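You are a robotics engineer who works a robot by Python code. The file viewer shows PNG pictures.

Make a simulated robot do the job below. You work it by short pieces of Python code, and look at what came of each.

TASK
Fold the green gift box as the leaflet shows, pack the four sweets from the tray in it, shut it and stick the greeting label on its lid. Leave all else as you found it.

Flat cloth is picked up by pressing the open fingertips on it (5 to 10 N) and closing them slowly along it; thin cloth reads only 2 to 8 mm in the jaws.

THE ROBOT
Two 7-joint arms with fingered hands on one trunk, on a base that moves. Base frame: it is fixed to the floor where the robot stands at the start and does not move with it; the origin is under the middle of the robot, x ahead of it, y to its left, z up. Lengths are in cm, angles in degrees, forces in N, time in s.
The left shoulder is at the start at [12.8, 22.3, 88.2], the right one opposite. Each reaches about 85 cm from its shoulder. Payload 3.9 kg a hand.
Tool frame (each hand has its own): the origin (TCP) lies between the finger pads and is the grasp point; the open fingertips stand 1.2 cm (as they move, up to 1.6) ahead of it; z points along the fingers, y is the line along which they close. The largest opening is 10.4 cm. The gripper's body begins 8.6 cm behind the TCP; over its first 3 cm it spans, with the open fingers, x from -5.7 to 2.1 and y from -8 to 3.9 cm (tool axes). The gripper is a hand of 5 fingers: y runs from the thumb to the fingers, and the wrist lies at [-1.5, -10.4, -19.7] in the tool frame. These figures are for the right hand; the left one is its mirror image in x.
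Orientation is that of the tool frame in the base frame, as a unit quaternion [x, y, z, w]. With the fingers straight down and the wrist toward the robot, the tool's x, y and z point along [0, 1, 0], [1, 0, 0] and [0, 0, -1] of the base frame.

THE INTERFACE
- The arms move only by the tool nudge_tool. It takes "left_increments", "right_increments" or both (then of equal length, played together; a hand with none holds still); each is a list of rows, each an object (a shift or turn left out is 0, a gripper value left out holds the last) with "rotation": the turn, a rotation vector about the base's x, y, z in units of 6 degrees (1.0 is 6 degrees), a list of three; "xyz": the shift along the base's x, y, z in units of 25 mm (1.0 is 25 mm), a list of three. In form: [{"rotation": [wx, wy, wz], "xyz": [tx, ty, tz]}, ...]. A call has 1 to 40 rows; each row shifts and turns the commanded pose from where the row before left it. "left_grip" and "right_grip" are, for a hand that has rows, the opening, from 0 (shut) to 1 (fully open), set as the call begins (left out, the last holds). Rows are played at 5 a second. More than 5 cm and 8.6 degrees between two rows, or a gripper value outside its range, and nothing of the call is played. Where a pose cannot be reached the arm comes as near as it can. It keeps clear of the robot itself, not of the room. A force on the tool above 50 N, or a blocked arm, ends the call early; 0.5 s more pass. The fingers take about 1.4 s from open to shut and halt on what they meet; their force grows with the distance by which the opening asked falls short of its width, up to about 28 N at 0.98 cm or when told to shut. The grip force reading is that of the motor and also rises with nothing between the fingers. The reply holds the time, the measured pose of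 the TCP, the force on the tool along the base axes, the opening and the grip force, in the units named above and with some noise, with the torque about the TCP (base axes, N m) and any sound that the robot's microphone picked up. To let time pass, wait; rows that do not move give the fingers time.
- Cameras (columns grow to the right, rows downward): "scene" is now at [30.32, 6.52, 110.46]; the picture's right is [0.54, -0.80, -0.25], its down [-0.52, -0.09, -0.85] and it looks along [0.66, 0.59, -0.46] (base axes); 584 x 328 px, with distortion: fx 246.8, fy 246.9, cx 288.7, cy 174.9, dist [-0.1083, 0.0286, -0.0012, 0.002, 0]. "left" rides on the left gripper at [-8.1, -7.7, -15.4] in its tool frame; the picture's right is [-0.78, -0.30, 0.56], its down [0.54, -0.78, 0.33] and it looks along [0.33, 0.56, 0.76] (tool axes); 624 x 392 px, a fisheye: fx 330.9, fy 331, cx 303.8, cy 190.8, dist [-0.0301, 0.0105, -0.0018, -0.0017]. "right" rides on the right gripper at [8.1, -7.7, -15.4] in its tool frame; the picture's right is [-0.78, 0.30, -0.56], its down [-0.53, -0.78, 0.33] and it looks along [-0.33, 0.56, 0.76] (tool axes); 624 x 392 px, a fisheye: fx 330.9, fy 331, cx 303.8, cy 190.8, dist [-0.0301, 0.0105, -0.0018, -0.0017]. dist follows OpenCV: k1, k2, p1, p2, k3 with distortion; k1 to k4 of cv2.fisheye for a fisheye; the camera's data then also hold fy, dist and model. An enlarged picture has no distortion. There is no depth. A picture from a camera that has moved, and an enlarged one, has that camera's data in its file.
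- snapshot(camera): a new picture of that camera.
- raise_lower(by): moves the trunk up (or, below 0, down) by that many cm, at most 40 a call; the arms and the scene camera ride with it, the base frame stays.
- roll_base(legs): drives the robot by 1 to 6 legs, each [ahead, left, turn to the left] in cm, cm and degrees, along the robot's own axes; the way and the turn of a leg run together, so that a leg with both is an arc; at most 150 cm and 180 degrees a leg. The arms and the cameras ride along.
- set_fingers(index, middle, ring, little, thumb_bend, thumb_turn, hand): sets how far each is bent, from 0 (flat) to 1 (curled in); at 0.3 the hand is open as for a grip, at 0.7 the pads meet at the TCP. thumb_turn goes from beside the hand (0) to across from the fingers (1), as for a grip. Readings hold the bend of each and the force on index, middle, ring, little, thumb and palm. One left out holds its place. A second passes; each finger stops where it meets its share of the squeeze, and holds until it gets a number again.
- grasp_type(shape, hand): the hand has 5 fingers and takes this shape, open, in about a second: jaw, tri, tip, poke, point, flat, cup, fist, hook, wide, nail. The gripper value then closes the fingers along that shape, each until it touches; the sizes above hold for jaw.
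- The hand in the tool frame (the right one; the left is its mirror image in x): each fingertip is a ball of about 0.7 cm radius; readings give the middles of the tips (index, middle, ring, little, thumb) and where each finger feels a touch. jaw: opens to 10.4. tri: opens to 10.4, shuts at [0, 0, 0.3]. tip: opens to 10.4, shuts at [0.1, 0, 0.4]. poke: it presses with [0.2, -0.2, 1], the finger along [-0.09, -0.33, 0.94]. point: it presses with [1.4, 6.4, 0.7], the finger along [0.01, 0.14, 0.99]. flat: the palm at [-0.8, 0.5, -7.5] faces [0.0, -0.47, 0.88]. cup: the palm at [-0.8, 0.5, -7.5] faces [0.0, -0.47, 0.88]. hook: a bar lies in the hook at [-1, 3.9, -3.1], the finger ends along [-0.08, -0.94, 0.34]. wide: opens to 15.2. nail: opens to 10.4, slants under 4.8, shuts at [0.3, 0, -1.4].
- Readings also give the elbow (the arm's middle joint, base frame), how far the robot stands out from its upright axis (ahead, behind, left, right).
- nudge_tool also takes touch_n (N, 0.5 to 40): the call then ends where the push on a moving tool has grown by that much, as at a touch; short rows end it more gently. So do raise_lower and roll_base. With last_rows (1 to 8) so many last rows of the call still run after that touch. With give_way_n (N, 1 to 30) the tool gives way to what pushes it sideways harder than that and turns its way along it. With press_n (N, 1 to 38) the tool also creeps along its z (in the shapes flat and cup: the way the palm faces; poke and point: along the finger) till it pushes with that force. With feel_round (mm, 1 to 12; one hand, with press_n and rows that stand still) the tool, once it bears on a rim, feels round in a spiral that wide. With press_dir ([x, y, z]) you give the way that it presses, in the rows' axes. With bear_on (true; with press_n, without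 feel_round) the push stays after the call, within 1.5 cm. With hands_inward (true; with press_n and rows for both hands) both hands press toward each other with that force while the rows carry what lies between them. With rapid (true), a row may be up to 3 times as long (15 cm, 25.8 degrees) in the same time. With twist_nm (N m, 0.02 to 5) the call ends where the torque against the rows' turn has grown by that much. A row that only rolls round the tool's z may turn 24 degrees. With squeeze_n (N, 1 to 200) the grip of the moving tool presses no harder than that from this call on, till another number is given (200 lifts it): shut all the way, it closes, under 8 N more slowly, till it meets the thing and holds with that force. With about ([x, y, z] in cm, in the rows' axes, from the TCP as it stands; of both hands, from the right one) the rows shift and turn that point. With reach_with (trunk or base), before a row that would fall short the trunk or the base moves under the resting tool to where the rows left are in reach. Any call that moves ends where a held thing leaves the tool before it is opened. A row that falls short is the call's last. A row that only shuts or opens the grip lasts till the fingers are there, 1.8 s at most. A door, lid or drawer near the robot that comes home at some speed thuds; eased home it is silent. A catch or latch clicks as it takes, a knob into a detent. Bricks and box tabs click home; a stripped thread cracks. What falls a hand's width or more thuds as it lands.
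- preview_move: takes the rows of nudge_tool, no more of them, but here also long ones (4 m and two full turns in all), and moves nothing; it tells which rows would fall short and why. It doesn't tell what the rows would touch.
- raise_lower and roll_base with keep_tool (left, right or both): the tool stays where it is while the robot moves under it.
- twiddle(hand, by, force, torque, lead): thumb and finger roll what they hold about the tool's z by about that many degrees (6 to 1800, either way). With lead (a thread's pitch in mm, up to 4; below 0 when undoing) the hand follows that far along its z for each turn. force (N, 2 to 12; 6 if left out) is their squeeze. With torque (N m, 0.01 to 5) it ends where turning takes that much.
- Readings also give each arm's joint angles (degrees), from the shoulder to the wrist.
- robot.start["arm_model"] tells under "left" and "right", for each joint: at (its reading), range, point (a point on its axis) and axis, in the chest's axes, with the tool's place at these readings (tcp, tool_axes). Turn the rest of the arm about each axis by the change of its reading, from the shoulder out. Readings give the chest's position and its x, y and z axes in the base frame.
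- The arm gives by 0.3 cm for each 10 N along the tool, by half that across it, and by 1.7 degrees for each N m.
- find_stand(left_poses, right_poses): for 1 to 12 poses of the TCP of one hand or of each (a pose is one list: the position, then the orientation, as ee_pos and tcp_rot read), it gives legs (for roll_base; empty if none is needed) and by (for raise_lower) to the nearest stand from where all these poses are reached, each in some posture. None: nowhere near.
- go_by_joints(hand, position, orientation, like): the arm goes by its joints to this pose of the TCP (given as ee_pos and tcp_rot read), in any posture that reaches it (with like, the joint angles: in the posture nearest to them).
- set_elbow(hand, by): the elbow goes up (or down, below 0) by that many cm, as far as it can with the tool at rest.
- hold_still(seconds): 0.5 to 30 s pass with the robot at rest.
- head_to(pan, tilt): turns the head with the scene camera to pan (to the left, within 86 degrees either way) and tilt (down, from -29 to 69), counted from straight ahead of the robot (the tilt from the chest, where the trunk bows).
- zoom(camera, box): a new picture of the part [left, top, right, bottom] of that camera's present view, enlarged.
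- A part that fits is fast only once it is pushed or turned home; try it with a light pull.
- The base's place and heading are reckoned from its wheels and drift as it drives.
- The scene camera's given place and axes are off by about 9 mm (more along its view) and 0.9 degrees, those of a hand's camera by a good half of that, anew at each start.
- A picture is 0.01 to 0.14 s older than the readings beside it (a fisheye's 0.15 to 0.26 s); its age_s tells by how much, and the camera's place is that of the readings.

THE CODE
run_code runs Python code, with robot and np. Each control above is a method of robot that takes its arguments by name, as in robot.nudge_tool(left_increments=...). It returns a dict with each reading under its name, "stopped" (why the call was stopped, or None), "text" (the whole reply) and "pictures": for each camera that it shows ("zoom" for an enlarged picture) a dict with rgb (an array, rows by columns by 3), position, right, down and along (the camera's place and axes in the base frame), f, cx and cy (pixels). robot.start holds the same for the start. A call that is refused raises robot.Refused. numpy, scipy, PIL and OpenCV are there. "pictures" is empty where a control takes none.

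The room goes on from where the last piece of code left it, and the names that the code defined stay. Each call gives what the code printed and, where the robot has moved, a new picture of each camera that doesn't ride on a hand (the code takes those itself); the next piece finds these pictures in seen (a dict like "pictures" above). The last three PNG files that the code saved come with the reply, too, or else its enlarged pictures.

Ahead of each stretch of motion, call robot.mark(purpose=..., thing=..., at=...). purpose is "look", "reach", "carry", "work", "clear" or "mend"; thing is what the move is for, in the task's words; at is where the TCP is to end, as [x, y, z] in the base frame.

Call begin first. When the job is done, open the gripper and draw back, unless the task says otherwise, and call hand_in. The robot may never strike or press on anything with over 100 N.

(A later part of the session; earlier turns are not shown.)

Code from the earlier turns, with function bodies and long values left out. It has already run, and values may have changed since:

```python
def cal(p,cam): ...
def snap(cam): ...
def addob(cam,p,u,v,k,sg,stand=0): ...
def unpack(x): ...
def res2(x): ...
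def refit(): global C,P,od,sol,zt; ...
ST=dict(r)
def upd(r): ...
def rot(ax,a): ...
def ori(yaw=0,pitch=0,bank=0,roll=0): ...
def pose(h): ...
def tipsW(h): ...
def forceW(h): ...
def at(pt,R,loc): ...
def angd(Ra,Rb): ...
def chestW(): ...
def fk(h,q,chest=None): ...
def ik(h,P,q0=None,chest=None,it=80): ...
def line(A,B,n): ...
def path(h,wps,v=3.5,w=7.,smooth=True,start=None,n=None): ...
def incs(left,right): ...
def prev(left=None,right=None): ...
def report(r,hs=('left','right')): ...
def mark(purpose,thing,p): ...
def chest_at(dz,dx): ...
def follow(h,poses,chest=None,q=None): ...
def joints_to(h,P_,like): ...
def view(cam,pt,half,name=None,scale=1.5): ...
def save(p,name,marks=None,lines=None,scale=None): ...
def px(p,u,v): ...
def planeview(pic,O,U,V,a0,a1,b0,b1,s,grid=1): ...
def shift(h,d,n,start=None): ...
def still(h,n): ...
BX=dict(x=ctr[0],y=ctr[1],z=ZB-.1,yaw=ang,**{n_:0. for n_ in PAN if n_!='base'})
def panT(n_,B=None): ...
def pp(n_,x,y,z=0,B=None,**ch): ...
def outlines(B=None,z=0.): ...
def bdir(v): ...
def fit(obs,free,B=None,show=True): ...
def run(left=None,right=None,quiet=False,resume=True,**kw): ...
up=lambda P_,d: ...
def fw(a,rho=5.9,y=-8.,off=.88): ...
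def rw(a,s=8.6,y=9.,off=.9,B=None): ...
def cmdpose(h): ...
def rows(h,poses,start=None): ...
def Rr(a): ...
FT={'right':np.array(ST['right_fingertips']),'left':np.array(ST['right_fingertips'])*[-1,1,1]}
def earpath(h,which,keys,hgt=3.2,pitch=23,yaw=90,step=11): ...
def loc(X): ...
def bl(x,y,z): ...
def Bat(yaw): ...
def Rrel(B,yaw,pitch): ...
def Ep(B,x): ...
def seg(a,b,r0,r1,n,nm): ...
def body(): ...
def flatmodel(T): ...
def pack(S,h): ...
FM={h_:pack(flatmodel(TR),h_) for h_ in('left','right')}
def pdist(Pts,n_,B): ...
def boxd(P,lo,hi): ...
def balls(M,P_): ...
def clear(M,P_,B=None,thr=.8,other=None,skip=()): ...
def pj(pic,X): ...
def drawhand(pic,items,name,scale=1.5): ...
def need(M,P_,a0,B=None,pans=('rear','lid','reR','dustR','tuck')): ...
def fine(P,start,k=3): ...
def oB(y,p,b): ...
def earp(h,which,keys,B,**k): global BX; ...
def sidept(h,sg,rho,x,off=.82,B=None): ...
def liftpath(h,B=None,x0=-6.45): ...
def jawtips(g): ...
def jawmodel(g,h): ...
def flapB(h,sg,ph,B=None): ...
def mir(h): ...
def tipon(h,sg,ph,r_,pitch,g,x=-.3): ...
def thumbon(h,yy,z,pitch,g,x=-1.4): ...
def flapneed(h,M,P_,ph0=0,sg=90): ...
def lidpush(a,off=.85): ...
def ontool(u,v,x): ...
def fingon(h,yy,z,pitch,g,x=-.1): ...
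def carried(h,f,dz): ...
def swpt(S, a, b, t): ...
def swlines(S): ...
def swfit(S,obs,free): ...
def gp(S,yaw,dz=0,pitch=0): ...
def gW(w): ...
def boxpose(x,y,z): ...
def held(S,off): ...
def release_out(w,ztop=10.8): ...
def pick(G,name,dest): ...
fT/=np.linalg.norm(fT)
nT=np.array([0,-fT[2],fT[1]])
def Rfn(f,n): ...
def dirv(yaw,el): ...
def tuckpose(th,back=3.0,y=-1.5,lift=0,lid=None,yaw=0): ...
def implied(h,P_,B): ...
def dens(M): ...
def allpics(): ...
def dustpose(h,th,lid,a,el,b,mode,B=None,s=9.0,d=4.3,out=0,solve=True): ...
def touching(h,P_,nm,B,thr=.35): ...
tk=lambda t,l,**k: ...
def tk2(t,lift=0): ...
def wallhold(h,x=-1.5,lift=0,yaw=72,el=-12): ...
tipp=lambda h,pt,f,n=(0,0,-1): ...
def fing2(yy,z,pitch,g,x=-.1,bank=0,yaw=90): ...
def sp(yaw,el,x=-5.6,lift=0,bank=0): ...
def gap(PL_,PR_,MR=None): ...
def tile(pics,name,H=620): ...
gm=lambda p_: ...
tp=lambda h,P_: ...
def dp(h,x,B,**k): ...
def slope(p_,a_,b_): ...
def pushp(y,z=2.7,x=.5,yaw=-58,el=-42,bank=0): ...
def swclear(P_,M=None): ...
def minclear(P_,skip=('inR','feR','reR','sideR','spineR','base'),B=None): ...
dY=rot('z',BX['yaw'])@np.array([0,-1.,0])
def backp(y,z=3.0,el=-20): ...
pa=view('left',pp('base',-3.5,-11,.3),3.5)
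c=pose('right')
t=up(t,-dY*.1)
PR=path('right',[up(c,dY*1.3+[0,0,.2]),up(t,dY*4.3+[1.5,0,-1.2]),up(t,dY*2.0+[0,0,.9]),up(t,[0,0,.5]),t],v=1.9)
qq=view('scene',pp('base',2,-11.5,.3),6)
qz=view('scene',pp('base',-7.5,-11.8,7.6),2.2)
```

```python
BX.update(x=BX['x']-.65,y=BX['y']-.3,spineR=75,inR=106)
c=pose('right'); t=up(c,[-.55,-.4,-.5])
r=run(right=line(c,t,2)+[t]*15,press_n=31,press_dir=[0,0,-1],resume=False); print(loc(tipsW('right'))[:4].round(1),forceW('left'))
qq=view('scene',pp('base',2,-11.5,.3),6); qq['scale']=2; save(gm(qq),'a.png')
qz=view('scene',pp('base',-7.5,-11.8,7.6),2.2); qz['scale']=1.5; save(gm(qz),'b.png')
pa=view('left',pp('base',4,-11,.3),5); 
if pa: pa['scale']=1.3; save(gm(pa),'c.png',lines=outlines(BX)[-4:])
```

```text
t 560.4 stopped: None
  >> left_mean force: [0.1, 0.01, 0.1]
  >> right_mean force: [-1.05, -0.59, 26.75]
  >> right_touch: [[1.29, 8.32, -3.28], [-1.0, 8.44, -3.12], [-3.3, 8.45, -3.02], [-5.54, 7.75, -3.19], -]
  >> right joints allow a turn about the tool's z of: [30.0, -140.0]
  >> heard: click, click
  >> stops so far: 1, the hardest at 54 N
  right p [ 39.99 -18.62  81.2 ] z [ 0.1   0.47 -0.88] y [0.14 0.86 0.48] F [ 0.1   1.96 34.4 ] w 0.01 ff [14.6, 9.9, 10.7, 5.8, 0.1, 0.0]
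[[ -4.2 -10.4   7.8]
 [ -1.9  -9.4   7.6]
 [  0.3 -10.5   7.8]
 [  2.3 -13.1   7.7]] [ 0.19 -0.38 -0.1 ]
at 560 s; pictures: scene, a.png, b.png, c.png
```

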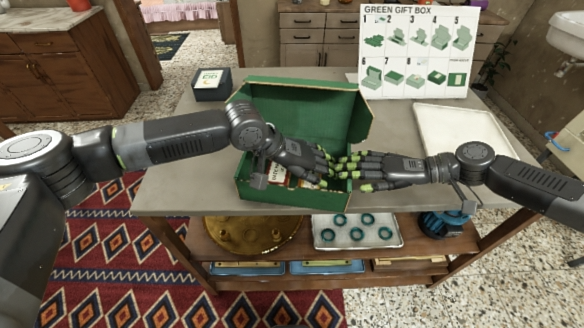

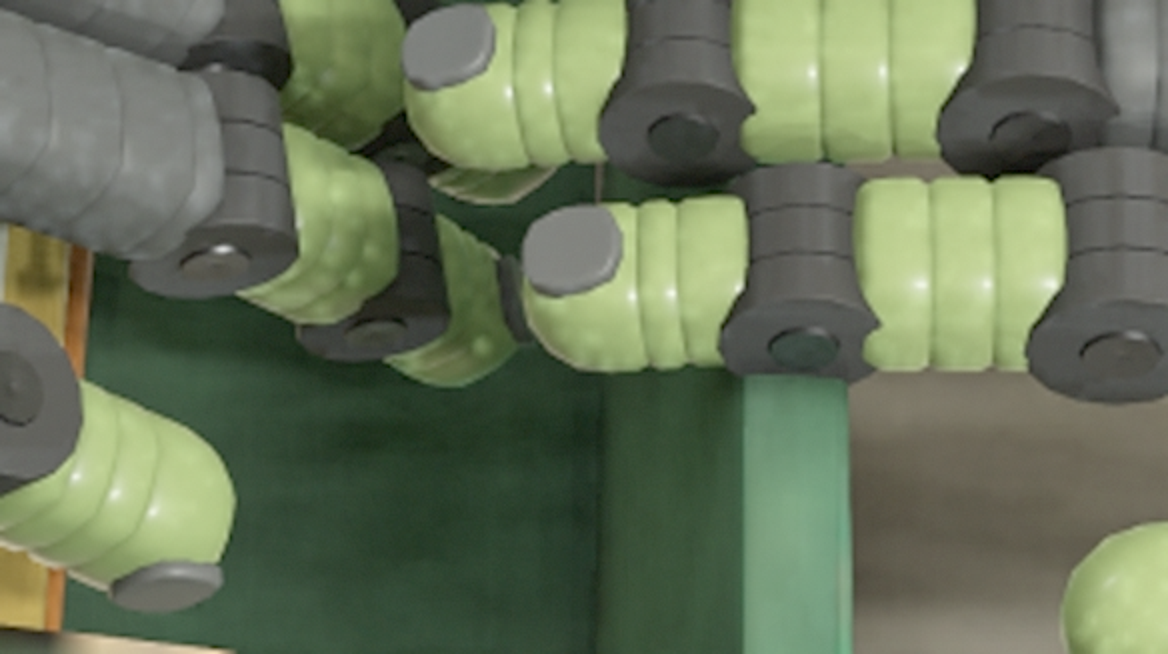

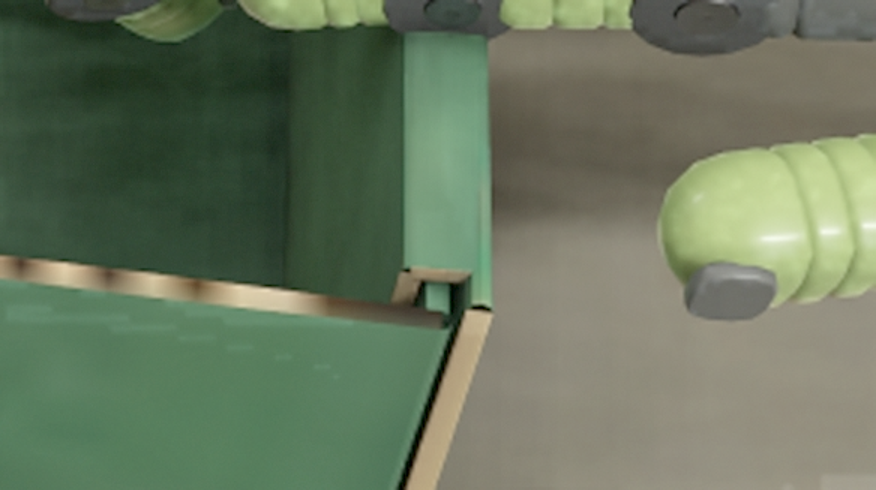

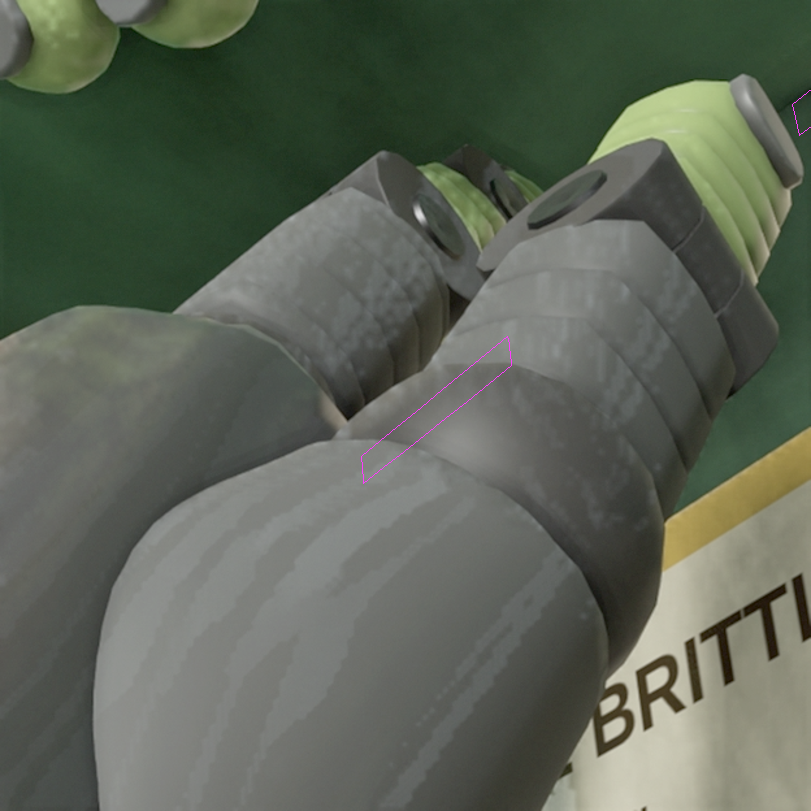

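```python
BX.update(spineR=88,inR=92,sideR=90)
pA=view('scene',pp('base',0,0,12),27); save(pA,'a.png',lines=outlines(BX),scale=2)
pr=snap('right'); save(pr,'b.png',lines=outlines(BX),scale=2)
```

```text
at 560 s; pictures: a.png, b.png
```

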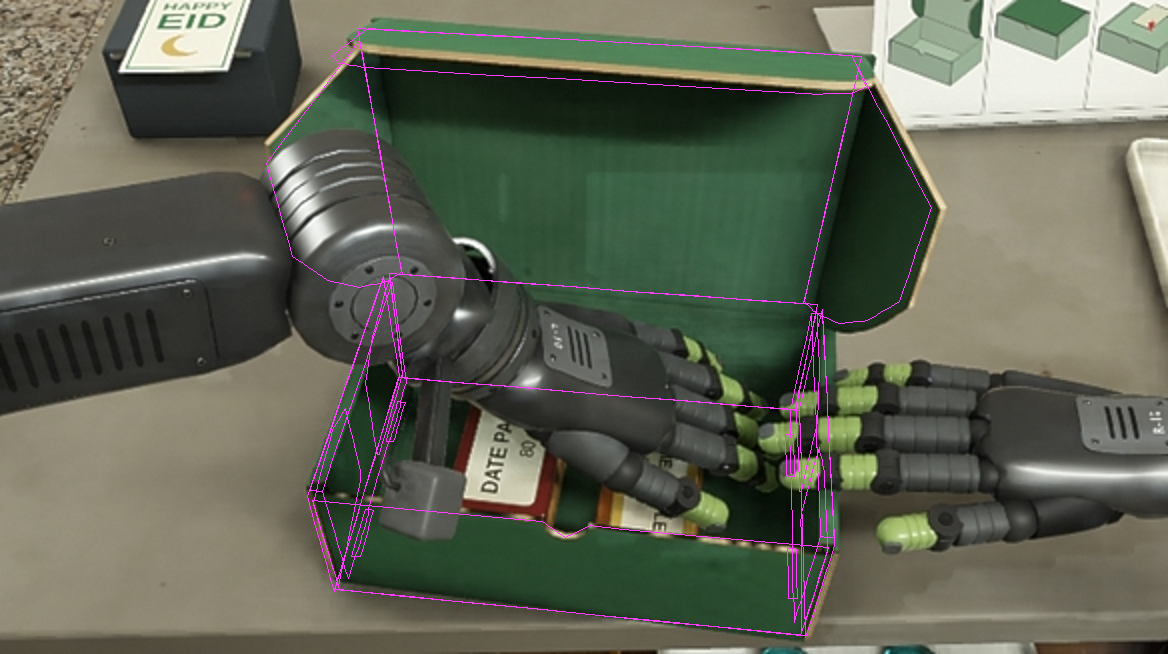

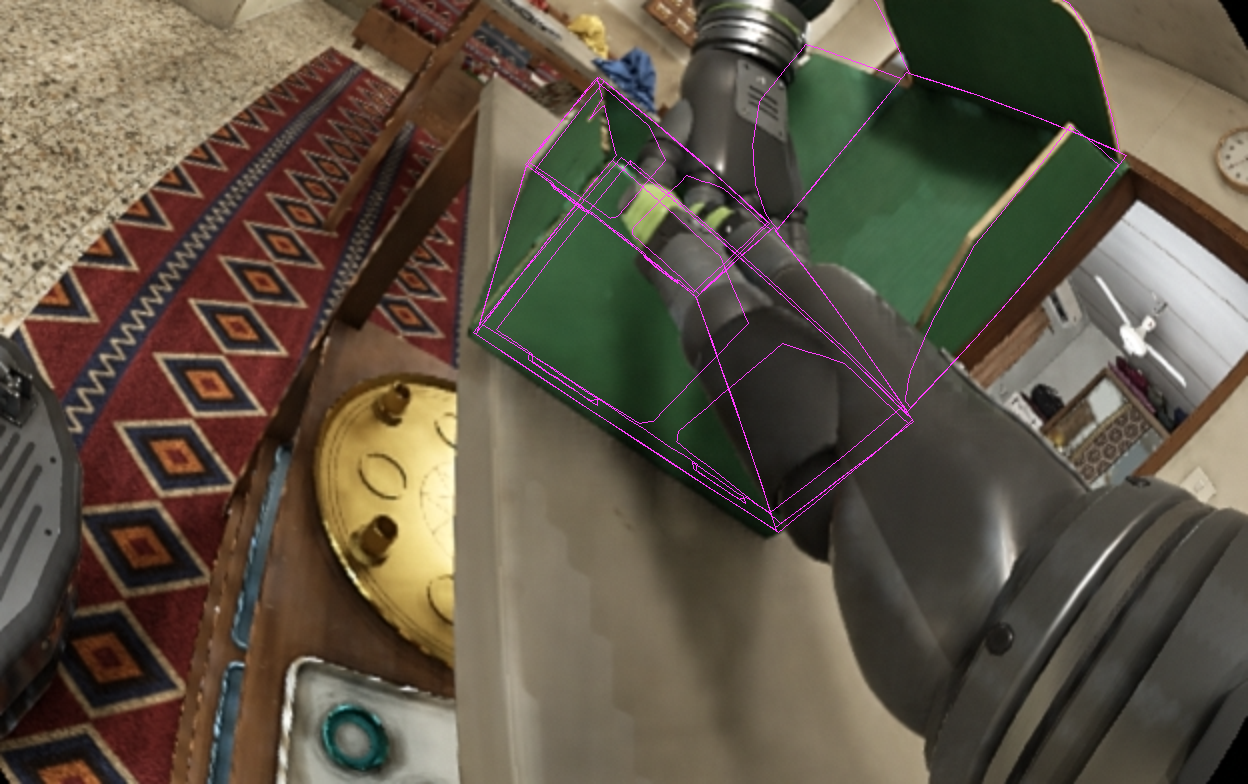

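```python
obs=[(px(pA,338,585),'base',-7.87,12.15),(px(pA,806,635),'base',-7.87,-12.15),(px(pA,311,490),'sideL',-8,19.95),(px(pA,836,553),'sideR',-8,-19.95),(px(pA,567,535),'front',-14.5,0),(px(pA,942,209),'dustR',27.9,-17.95),(px(pA,912,305),'dustR',22.3,-17.95),(px(pA,267,143),'dustL',27.9,17.95),(px(pA,372,20),'lid',30.9,11.15),(px(pA,872,57),'lid',30.9,-11.15),(px(pr,472,332),'sideR',-8,-12.15),(px(pr,770,536),'sideR',8,-12.15),(px(pr,1126,166),'lid',30.9,-11.15),(px(pr,1070,126),'dustR',27.9,-17.95),(px(pr,968,242),'dustR',22.3,-17.95),(px(pr,908,84),'dustL',30.3,11.15),(px(pA,352,44),'tuck',36.4,10.7)]
fit(obs,['x','y','yaw','rear','lid','dustR','dustL','tuck']); l0=BX['lid']
def sq(l0): return [(57,l0,38,22,8,'face',9.7,4.2),(78,l0+.5,37,23,9,'face',9.7,4.05),(97,l0+2,36,25,12,'face',9.8,3.9)]
LOW=[(97,18,36,29,17,'face',10.0,3.9),(97,28,36,34,22,'face',10.2,3.9),(97,40,37,39,28,'face',10.4,3.9),(97,51,38,44,33,'face',10.5,3.9)]
B90=dict(BX,rear=90)
for h in('left','right'):
    nm='dustL' if h=='left' else 'dustR'
    for x,B_ in [(x,BX) for x in sq(l0)]+[(x,B90) for x in LOW]:
        P_=dp(h,x,B_); Bn=dict(B_,lid=x[1],dustL=x[0],dustR=x[0]); print(h,x[:2],touching(h,P_,nm,Bn),clear(FM[h],P_,Bn,1.2,skip=(nm,)))
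SL,SR=dp('left',sq(l0)[0],BX,out=.5),dp('right',sq(l0)[0],BX,out=.5)
tb=lambda h,x,y,z,yaw,el,n=None,bank=0: at(pp('base',x,y,z),rot(dirv(BX['yaw']+yaw,el),bank)@Rfn(dirv(BX['yaw']+yaw,el),[0,0,-1]),FT[h][1])
c=pose('left'); f_=c[1]@fT
PL=path('left',[(c[0]-f_*3.5+[-.3,0,.3],c[1]),at(pp('base',-1.6,-3,9.1),c[1],FT['left'][1]),tb('left',-3.8,4,14,-62,-36,bank=-10),tb('left',-2.2,15,16.3,-52,-25,bank=-62),up(SL,[-1.2,1.2,0]),SL],v=3.0)
for k,a_ in enumerate(PL):
    cc=clear(FM['left'],a_,BX,.9); g_=gap(a_,pose('right'),FM['right'])[0]
    if cc or g_<2 or swclear(a_)<1.2: print(k,loc([tp('left',a_)])[0].round(1),cc,swclear(a_),g_)
c=pose('right'); dY=rot('z',BX['yaw'])@np.array([0,-1.,0])
PR=path('right',[up(c,dY*1.+[-.6,0,2.4]),tb('right',-2.5,-15,12.5,66,-17,bank=25),tb('right',.5,-16.5,16,46,-21,bank=80),SR],v=2.2,w=7)
for k,b_ in enumerate(PR):
    cc=clear(FM['right'],b_,BX,.9)
    if cc: print('R',k,loc([tp('right',b_)])[0].round(1),cc)
print(len(PL),len(PR), SL[1]@nT, SR[1]@nT, tb('left',-2.2,15,16.3,-52,-25,bank=-62)[1]@nT, tb('right',.5,-16.5,16,46,-21,bank=80)[1]@nT)
```

```text
{'x': 45.52, 'y': -1.77, 'yaw': -9.16, 'rear': 85.05, 'lid': 9.77, 'dustR': 61.91, 'dustL': 53.18, 'tuck': 66.22} res [0.11 0.28 0.02 0.12 0.07 0.16 0.25 0.18 0.1  0.06 0.2  0.33 0.51 0.17 0.3  0.2  0.32]
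left (57, 9.77254998076176) rin(0.0, 8.2, 6.2) []
left (78, 10.27254998076176) mid(0.0, 9.8, 4.1) rin(0.2, 8.4, 6.1) ind(0.2, 12.4, 4.0) []
left (97, 11.77254998076176) mid(0.0, 9.9, 4.0) ind(0.2, 12.5, 3.5) []
left (97, 18) mid(0.0, 10.1, 4.0) ind(0.2, 12.4, 2.8) []
left (97, 28) mid(0.0, 10.3, 4.0) ind(0.1, 12.2, 2.2) []
left (97, 40) mid(0.0, 10.5, 4.0) ind(0.2, 11.8, 1.7) ['lid/index 1.1+']
left (97, 51) mid(0.0, 10.6, 4.0) ind(0.2, 11.2, 1.5) rin(0.3, 12.2, 5.9) ['lid/index 0.9+']
right (57, 9.77254998076176) rin(0.0, 8.2, 6.2) []
right (78, 10.27254998076176) mid(0.0, 9.8, 4.1) rin(0.2, 8.4, 6.1) ind(0.2, 12.4, 4.0) []
right (97, 11.77254998076176) mid(0.0, 9.9, 4.0) ind(0.2, 12.5, 3.5) []
right (97, 18) mid(0.0, 10.1, 4.0) ind(0.2, 12.4, 2.8) []
right (97, 28) mid(0.0, 10.3, 4.0) ind(0.1, 12.2, 2.2) []
right (97, 40) mid(0.0, 10.5, 4.0) ind(0.2, 11.8, 1.7) ['lid/index 1.1+']
right (97, 51) mid(0.0, 10.6, 4.0) ind(0.2, 11.2, 1.5) rin(0.3, 12.2, 5.9) ['lid/index 0.9+']
0 [ 1.6 -8.7  4.1] [] 2.6 1.6
1 [ 0.9 -7.4  5.5] ['front/thumb 0.7+'] 3.2 1.6
2 [ 0.  -5.8  6.8] ['front/thumbtip 0.9+'] 4.3 2.4
22 [ 1.6 16.6 17.8] ['dustL/middle 0.6-'] 16.2 26.4
23 [ 2.5 16.4 17.6] ['dustL/middle 0.3-'] 15.9 26.3
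24 [ 3.4 16.1 17.3] ['dustL/middle 0.5-'] 15.4 25.9
25 [ 4.9 15.1 17.2] ['dustL/ringf -0.1-'] 14.6 25.1
R 0 [-2.  -9.8  9.3] ['sideR/index 0.7+', 'spineR/index 0.7-', 'inR/index 0.7-']
R 20 [  2.7 -15.9  16.8] ['dustR/index 0.9-']
26 23 [-0.69 -0.71  0.13] [-0.43  0.89  0.13] [-0.87 -0.25 -0.43] [-0.64  0.75 -0.16]
at 560 s; pictures: none, as the robot has not moved
```

```python
SL=dp('left',(48,l0,42,22,8,'face',9.7,4.3),BX,out=.5)
c=pose('left'); f_=c[1]@fT
PL=path('left',[(c[0]-f_*3.5+[.1,0,.3],c[1]),at(pp('base',-1.2,-3,9.3),c[1],FT['left'][1]),tb('left',-3.8,4,14,-60,-36,bank=-10),tb('left',-2.2,16,16.3,-50,-25,bank=-62),up(SL,[-1.0,1.9,0]),SL],v=3.0)
bad=[(k,clear(FM['left'],a_,BX,.45)) for k,a_ in enumerate(PL) if clear(FM['left'],a_,BX,.45)]; print(bad,len(PL),len(PR))
n0=len(PL)-len(PR)
r=prev(left=PL,right=[pose('right')]*n0+PR)
if not bad and 'every row' in r['text']:
    mark('reach','dust flaps of the lid',SL[0])
    r=run(left=PL[:n0],quiet=True)
    c=pose('right'); USECMD=True
    r=run(left=PL[n0:],right=PR); USECMD=False
    print(pose('left')[0]-SL[0],pose('right')[0]-SR[0])
pA=view('scene',pp('base',0,0,12),27); save(pA,'a.png',lines=outlines(BX),scale=2)
pl=snap('left'); save(pl,'b.png',lines=outlines(BX),scale=2)
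pr=snap('right'); save(pr,'c.png',lines=outlines(BX),scale=2)
```

```text
[] 26 23
PREVIEW every row is in reach
left fingertips at the last pose, as now bent (base frame): [[76.2, 10.5, 99.7], [76.4, 10.7, 97.3], [75.8, 9.1, 95.6], [74.8, 6.1, 94.6], [74.8, 7.9, 104.1]]
right fingertips at the last pose, as now bent (base frame): [[107.0, 14.6, 97.6], [106.4, 14.4, 95.1], [107.4, 13.1, 93.4], [109.3, 10.4, 92.3], [109.3, 12.6, 101.9]]
t 568.4 stopped: None
  >> right_touch: [[1.59, 9.94, -3.02], -, -, -, -]
  >> left joints allow a turn about the tool's z of: [160.0, -140.0]
  >> right joints allow a turn about the tool's z of: [140.0, 0.0]
  >> stops so far: 1, the hardest at 54 N
  left p [ 43.86  12.32 102.1 ] z [-0.21 -0.97 -0.13] y [ 0.92 -0.15 -0.37] F [ 0.77 -0.56  0.  ] w 9.58 ff [0.1, 0.1, 0.1, 0.1, 0.0, 0.0]
  right p [ 38.71 -13.71 101.51] z [ 0.12  0.99 -0.09] y [ 0.91 -0.14 -0.38] F [-0.57  0.5  -0.3 ] w 0.0 ff [0.6, 0.1, 0.1, 0.0, 0.0, 0.1]
[ 0.24 -0.06  0.02] [-0.52 -0.42 -0.56]
at 568 s; pictures: scene, a.png, b.png, c.png
```

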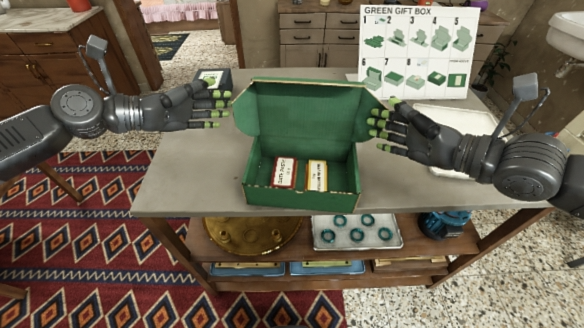

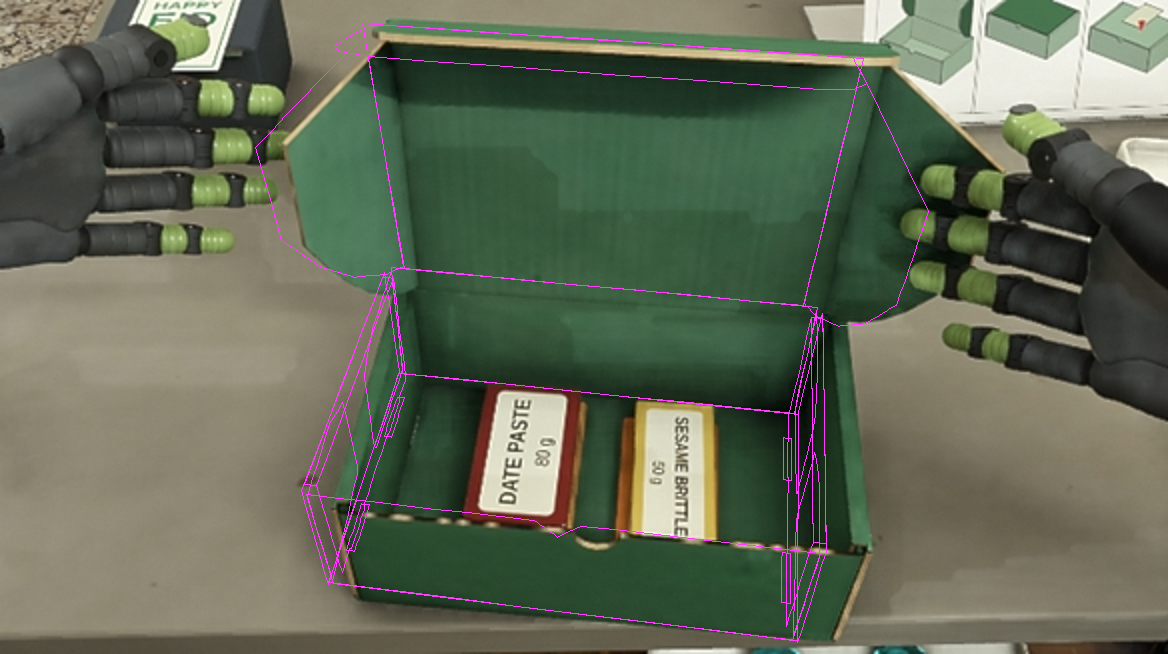

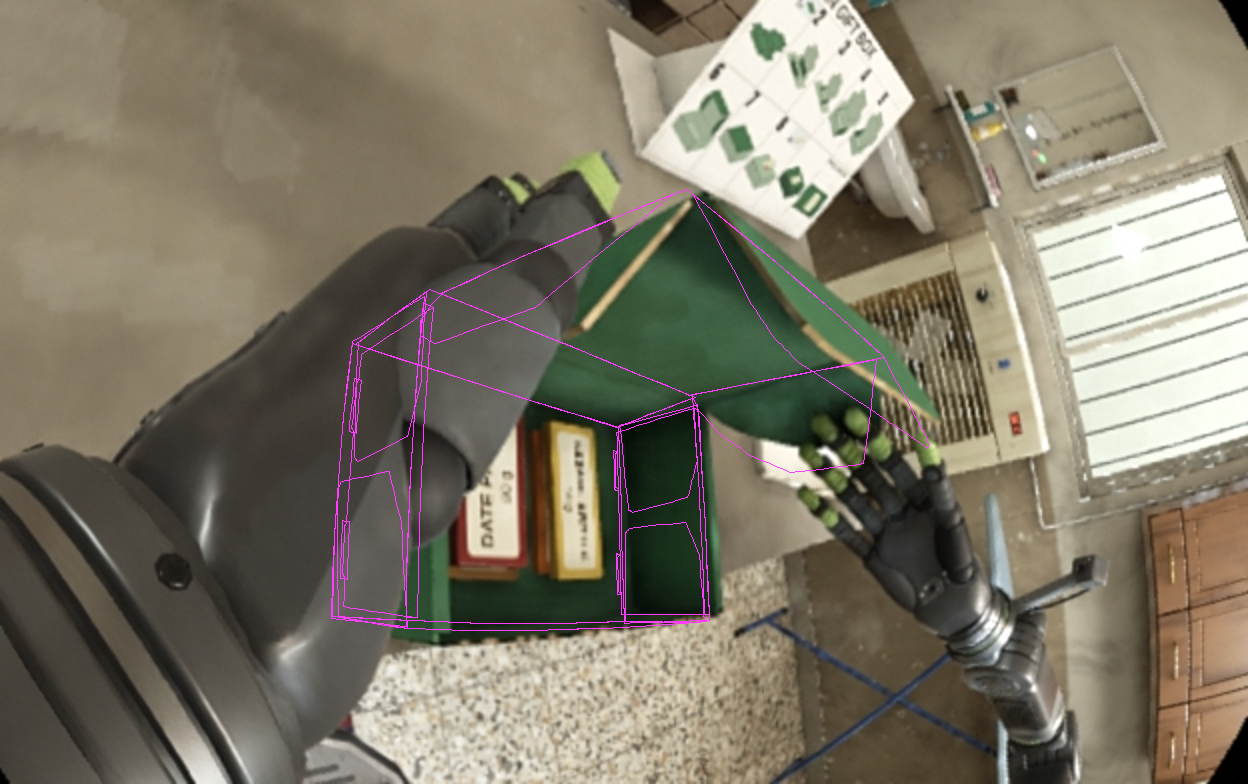

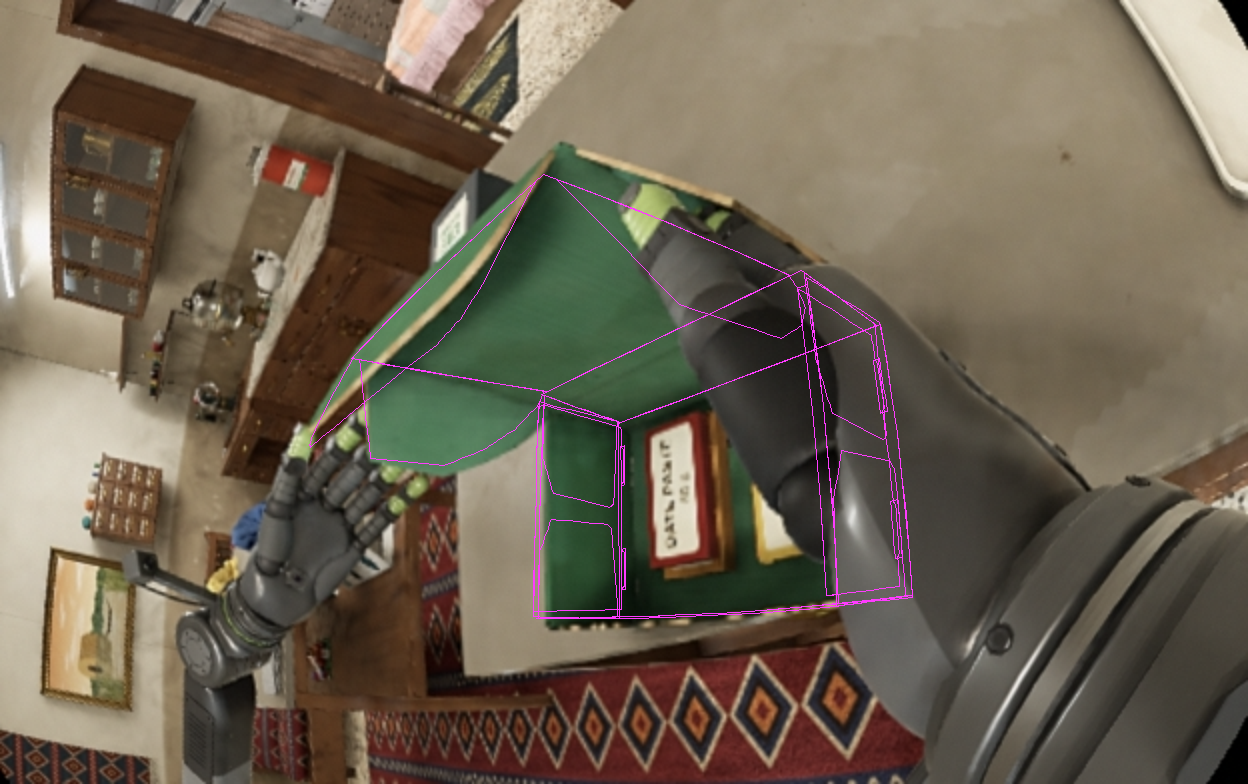

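```python
qa=view('scene',pp('base',-.5,-1.5,3),15); qa['scale']=2; save(gm(qa),'a.png')
pw=view('right',pp('base',0,10,2),9); pw['scale']=1.4; save(gm(pw),'b.png')
pv=view('left',pp('base',0,-13,2),9); pv['scale']=1.4; save(gm(pv),'c.png')
```

```text
at 568 s; pictures: a.png, b.png, c.png
```

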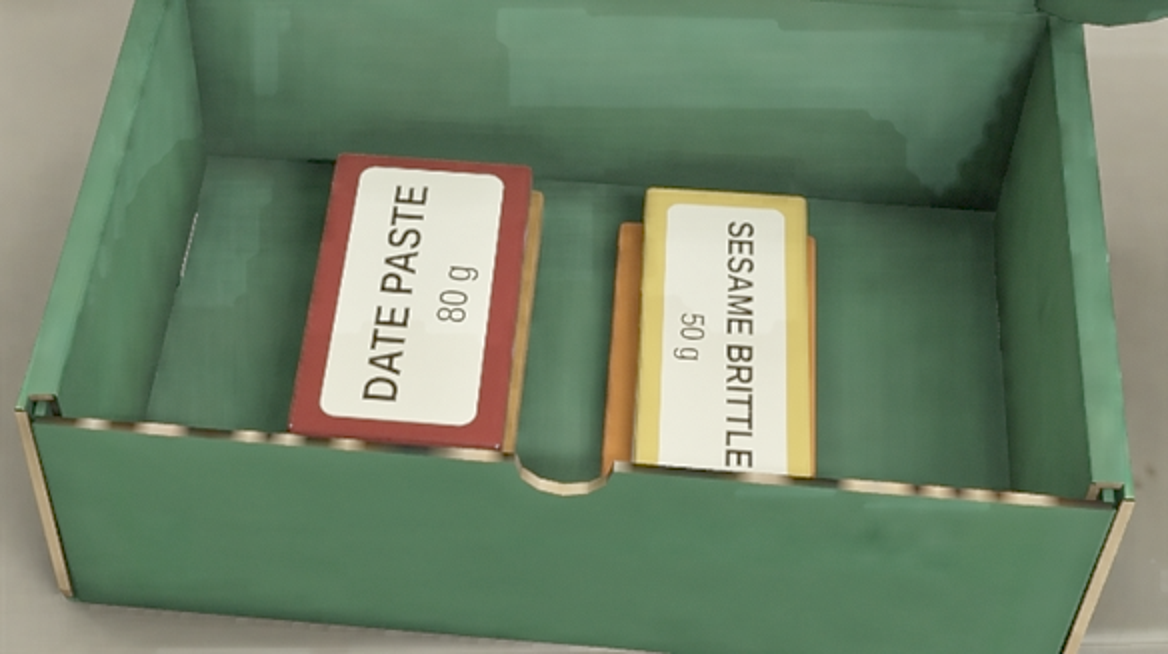

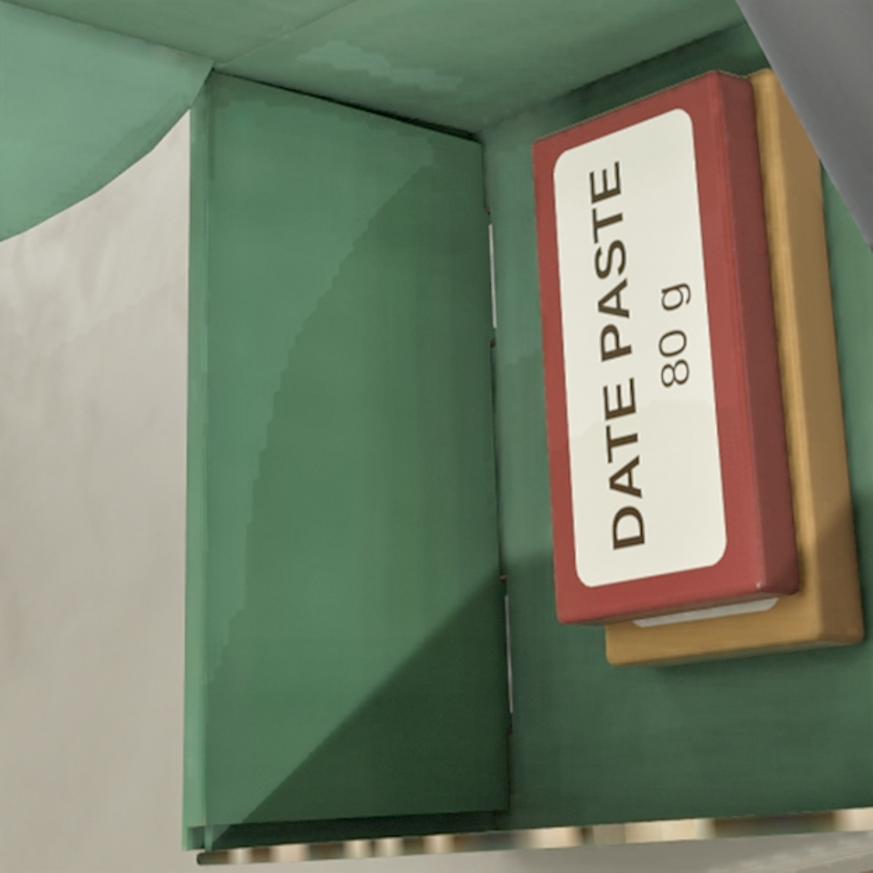

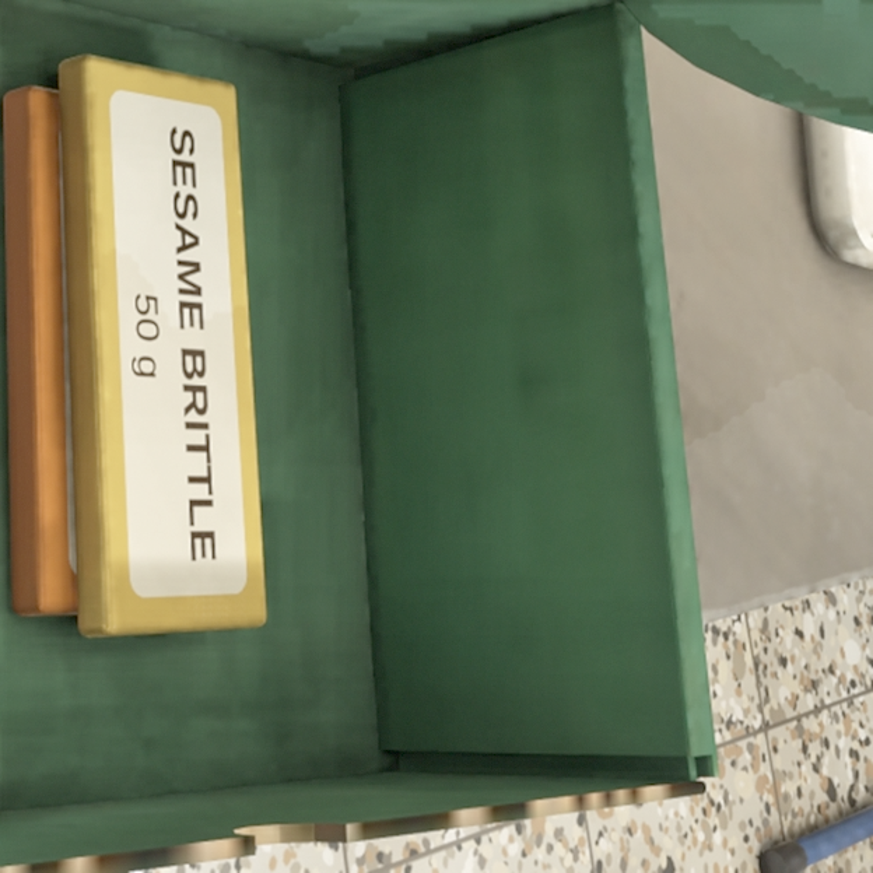

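```python
BX.update(y=-3.3,dustR=30,spineR=90,inR=90)
obs=[(px(qa,74,599),'base',-7.87,12.15),(px(qa,20,411),'sideL',-8,19.95),(px(qa,1128,500),'sideR',-8,-19.95),(px(qa,562,488),'front',-14.5,0),(px(qa,207,156),'base',7.75,11.45,.1),(px(qa,995,211),'base',7.75,-11.45,.1),
(px(pA,836,638),'base',-7.87,-12.15),(px(pA,285,145),'dustL',27.9,17.95),(px(pA,303,246),'dustL',22.3,17.95),(px(pA,388,22),'lid',30.9,11.15),(px(pA,888,46),'lid',30.9,-11.15),(px(pA,376,34),'tuck',36.4,10.7),(px(pA,898,62),'tuck',36.4,-10.7),
(px(pr,562,143),'lid',30.9,-11.15),(px(pr,578,154),'dustR',30.3,-11.15),(px(pr,733,202),'dustR',27.9,-17.95),(px(pr,550,627),'sideL',-8,19.95),(px(pl,584,330),'dustL',27.9,17.95),(px(pl,689,204),'dustL',30.3,11.15),(px(pl,721,610),'sideR',-8,-19.95),(px(pl,938,420),'tuck',38.1,-8.8)]
fit(obs,['x','y','yaw','rear','lid','dustR','dustL','tuck']); print(loc(tipsW('right')).round(1),loc(tipsW('left')).round(1))
print(loc([pp('dustR',25,-17.95,dustR=a) for a in(BX['dustR'],45,62)]).round(1))
```

```text
{'x': 45.07, 'y': -3.2, 'yaw': -6.49, 'rear': 87.88, 'lid': 2.32, 'dustR': 44.52, 'dustL': 55.05, 'tuck': 66.0} res [0.06 0.11 0.15 0.08 0.08 0.08 0.09 0.08 0.12 0.07 0.05 0.38 0.24 0.3  0.51 0.16 0.15 0.11 0.11 0.33 0.52]
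[[  4.2 -13.8  19. ]
 [  4.2 -13.6  16.5]
 [  2.6 -14.1  14.8]
 [ -0.2 -15.5  13.6]
 [  1.6 -15.6  23.3]] [[ 6.5 17.1 19.6]
 [ 6.7 16.9 17.2]
 [ 5.1 17.8 15.5]
 [ 2.4 19.4 14.6]
 [ 4.3 19.1 24.1]]
[[  3.4 -16.1  17.2]
 [  3.3 -16.   17.2]
 [  2.1 -14.4  17.2]]
at 568 s; pictures: none, as the robot has not moved
```

```python
Bq=dict(BX,lid=7,dustR=58)
c=pose('right'); Rb=rot('z',BX['yaw'])
SR=dp('right',(48,7,40,22,8,'face',9.7,4.3),BX,out=.5); SL=dp('left',(52,7,40,22,8,'face',9.7,4.3),BX,out=.4)
print(loc([tp('right',SR),tp('left',SL)]))
PR=path('right',[up(c,Rb@[-4.4,-.3,0]),up(c,Rb@[-4.5,-3.4,.3]),up(SR,Rb@[-1.6,-1.3,0]),SR],v=1.6)
for k,b_ in enumerate(PR): print(k,loc([tp('right',b_)])[0].round(1),clear(FM['right'],b_,Bq,.5),clear(FM['right'],b_,dict(Bq,dustR=50),.2))
PL=path('left',[SL],n=len(PR))
r=prev(left=PL,right=PR)
```

```text
[[  5.19 -15.77  17.22]
 [  4.77  15.36  17.22]]
0 [  2.9 -13.6  16.5] ['dustR/index -0.8-'] ['dustR/index -0.1+']
1 [  1.6 -13.7  16.5] ['dustR/index -0.2+'] []
2 [  0.5 -13.8  16.5] ['dustR/index 0.4+'] []
3 [ -0.2 -13.9  16.5] [] []
4 [ -0.3 -15.3  16.6] [] []
5 [ -0.3 -16.9  16.8] [] []
6 [  0.6 -17.2  17. ] [] []
7 [  2.3 -17.2  17.1] [] []
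8 [  3.6 -17.1  17.2] [] []
9 [  4.5 -16.6  17.2] [] []
10 [  5.2 -15.8  17.2] [] []
PREVIEW every row is in reach
left fingertips at the last pose, as now bent (base frame): [[78.0, 9.0, 99.9], [78.2, 9.2, 97.4], [77.8, 7.5, 95.8], [76.9, 4.4, 94.7], [76.8, 6.2, 104.3]]
right fingertips at the last pose, as now bent (base frame): [[108.8, 16.0, 100.0], [108.6, 16.0, 97.5], [109.7, 14.5, 95.9], [111.7, 12.1, 94.8], [111.0, 13.9, 104.5]]
at 568 s; pictures: scene
```

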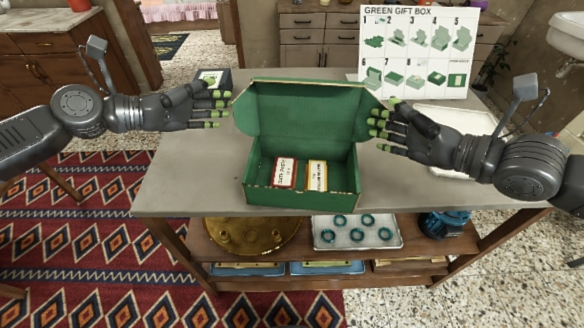

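```python
mark('mend','right dust flap of the lid',SR[0])
r=run(left=PL,right=PR)
pA=view('scene',pp('base',0,0,12),25); save(pA,'a.png',lines=outlines(Bq),scale=2)
pl=snap('left'); save(pl,'b.png',lines=outlines(Bq),scale=2)
pr=snap('right'); save(pr,'c.png',lines=outlines(Bq),scale=2)
```

```text
t 571.2 stopped: None
  >> left joints allow a turn about the tool's z of: [220.0, -140.0]
  >> right joints allow a turn about the tool's z of: [140.0, -10.0]
  >> stops so far: 1, the hardest at 54 N
  left p [ 41.8   10.36 102.11] z [-0.13 -0.98 -0.13] y [ 0.92 -0.07 -0.37] F [ 0.03 -0.22 -0.1 ] w 9.58 ff [0.0, 0.0, 0.0, 0.0, 0.0, 0.0]
  right p [ 39.61 -16.12 102.13] z [ 0.09  0.99 -0.13] y [ 0.92 -0.13 -0.37] F [-0.67  0.21 -0.4 ] w 0.0 ff [0.0, 0.1, 0.0, 0.0, 0.1, 0.0]
at 571 s; pictures: scene, a.png, b.png, c.png
```

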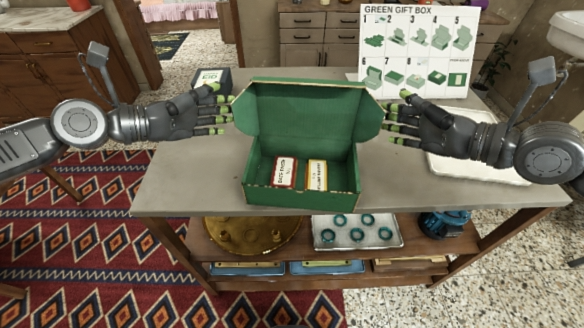

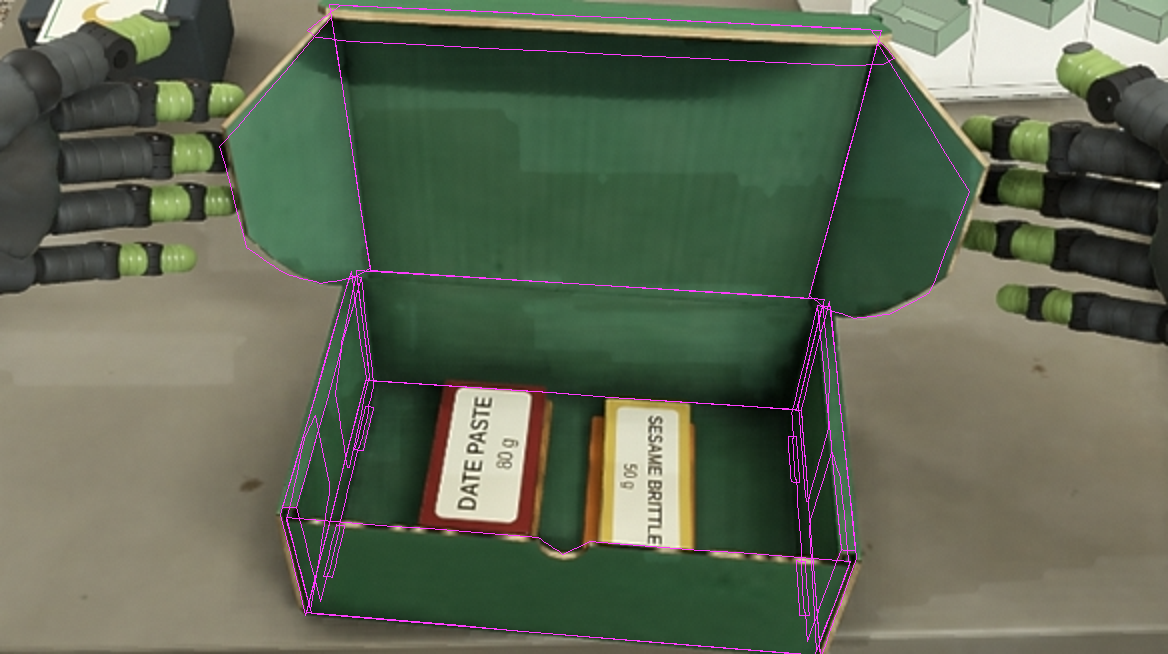

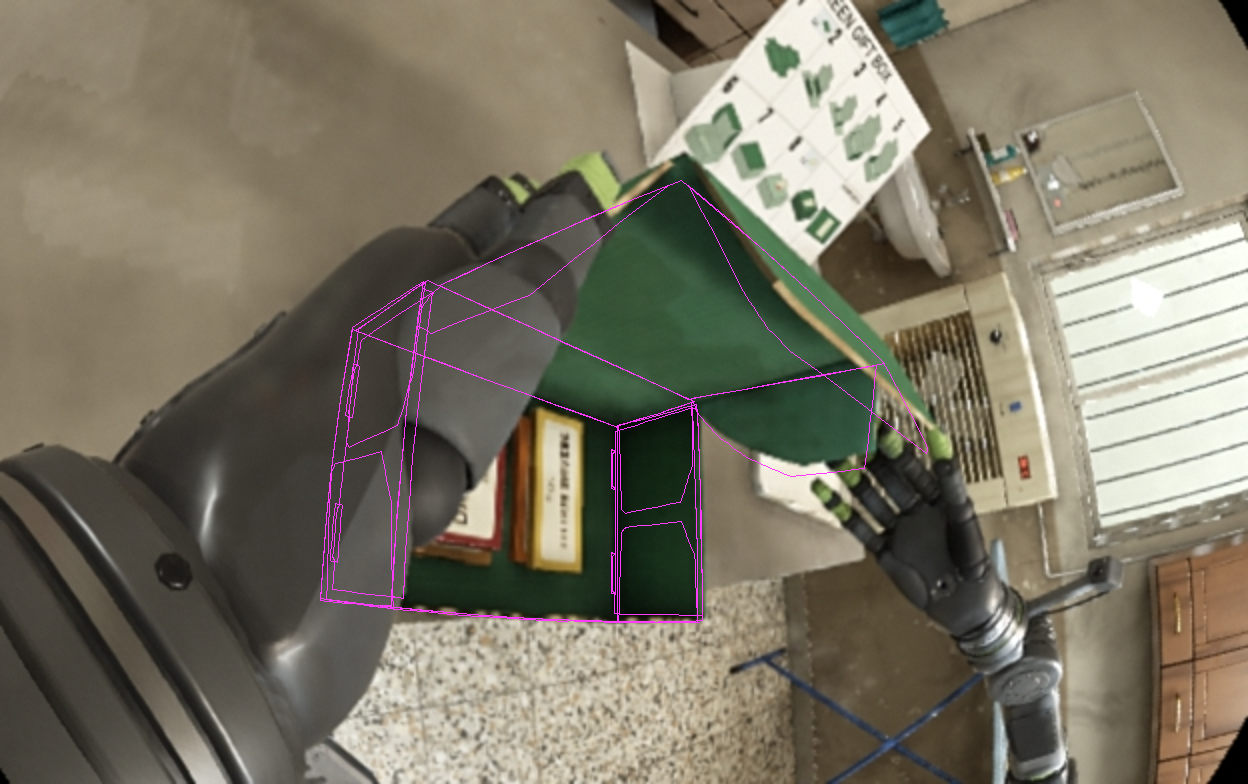

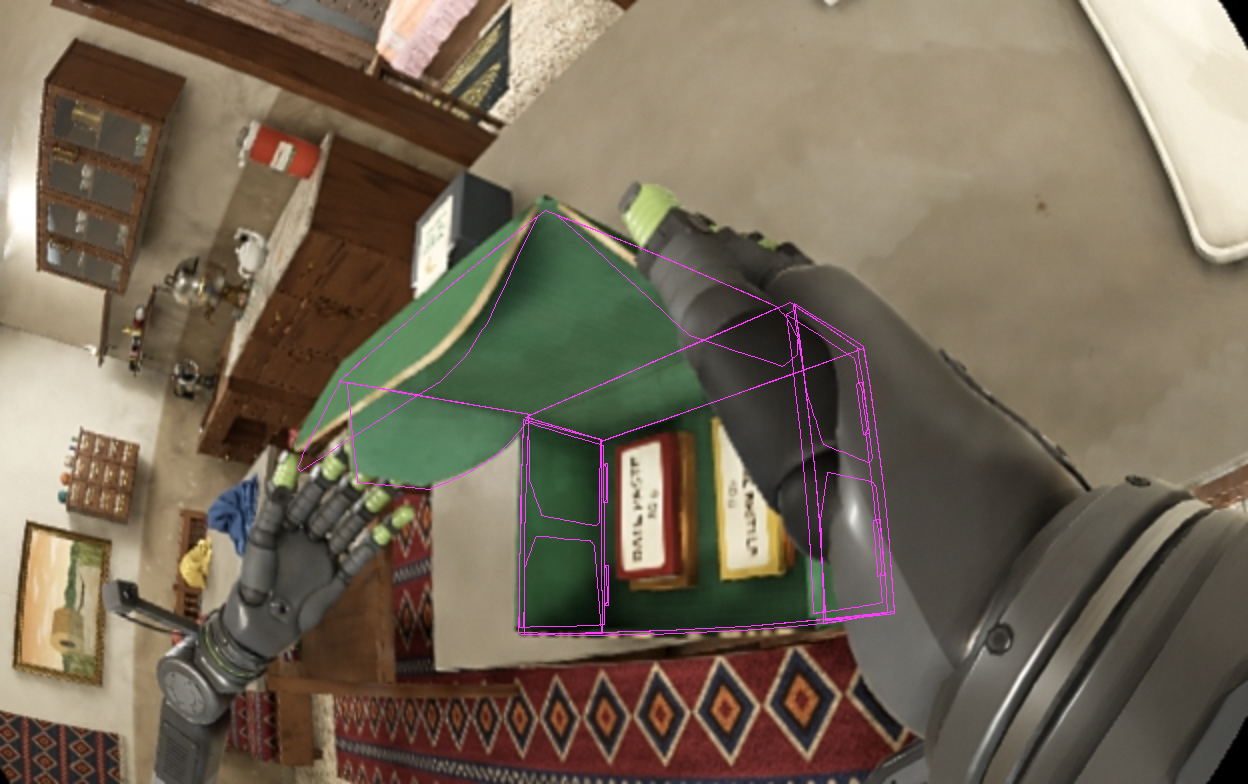

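```python
BX.update(lid=3.5,dustR=49,dustL=55,tuck=64,y=BX['y']-.05)
K=[(62,4.5,38,22,8,'face',9.7,4.25),(80,5.5,37,23,9,'face',9.7,4.05),(98,7.5,36,25,12,'face',9.8,3.9)]
PL=path('left',[dp('left',x,BX) for x in K],n=9); PR=path('right',[dp('right',x,BX) for x in K],n=9)
mark('work','dust flaps of the lid',PR[-1][0])
r=run(left=PL+[PL[-1]]*2,right=PR+[PR[-1]]*2,resume=False); print(loc(tipsW('left'))[1],loc(tipsW('right'))[1],loc([tp('left',PL[-1]),tp('right',PR[-1])]))
Bq=dict(BX,lid=7.5,dustL=98,dustR=98)
pA=view('scene',pp('base',0,0,12),22); save(pA,'a.png',lines=outlines(Bq),scale=2)
pl=snap('left'); save(pl,'b.png',lines=outlines(Bq),scale=2)
pr=snap('right'); save(pr,'c.png',lines=outlines(Bq),scale=2)
```

```text
t 573.9 stopped: None
  >> left_mean force: [-2.58, -0.39, -0.06]
  >> left_touch: [[-1.22, 9.45, -1.82], [0.93, 10.62, -1.57], -, -, -]
  >> right_mean force: [1.64, 0.78, 0.39]
  >> right_touch: [-, [-1.11, 10.55, -1.48], -, -, -]
  >> left joints allow a turn about the tool's z of: [360.0, -130.0]
  >> right joints allow a turn about the tool's z of: [130.0, -360.0]
  >> stops so far: 1, the hardest at 54 N
  left p [ 40.78   5.73 102.97] z [-0.03 -0.99 -0.12] y [ 0.89  0.03 -0.45] F [ 1.64  2.83 -0.2 ] w 0.01 ff [0.4, 2.3, 0.1, 0.1, 0.0, 0.0]
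  right p [ 38.5  -11.07 103.07] z [ 0.18  0.98 -0.12] y [ 0.87 -0.22 -0.45] F [ 0.76 -2.55 -0.8 ] w 0.0 ff [0.0, 2.0, 0.0, 0.0, 0.0, 0.1]
[ 3.56 11.87 17.3 ] [  3.21 -11.95  17.34] [[  3.3   11.48  17.25]
 [  3.3  -11.48  17.25]]
at 574 s; pictures: scene, a.png, b.png, c.png
```

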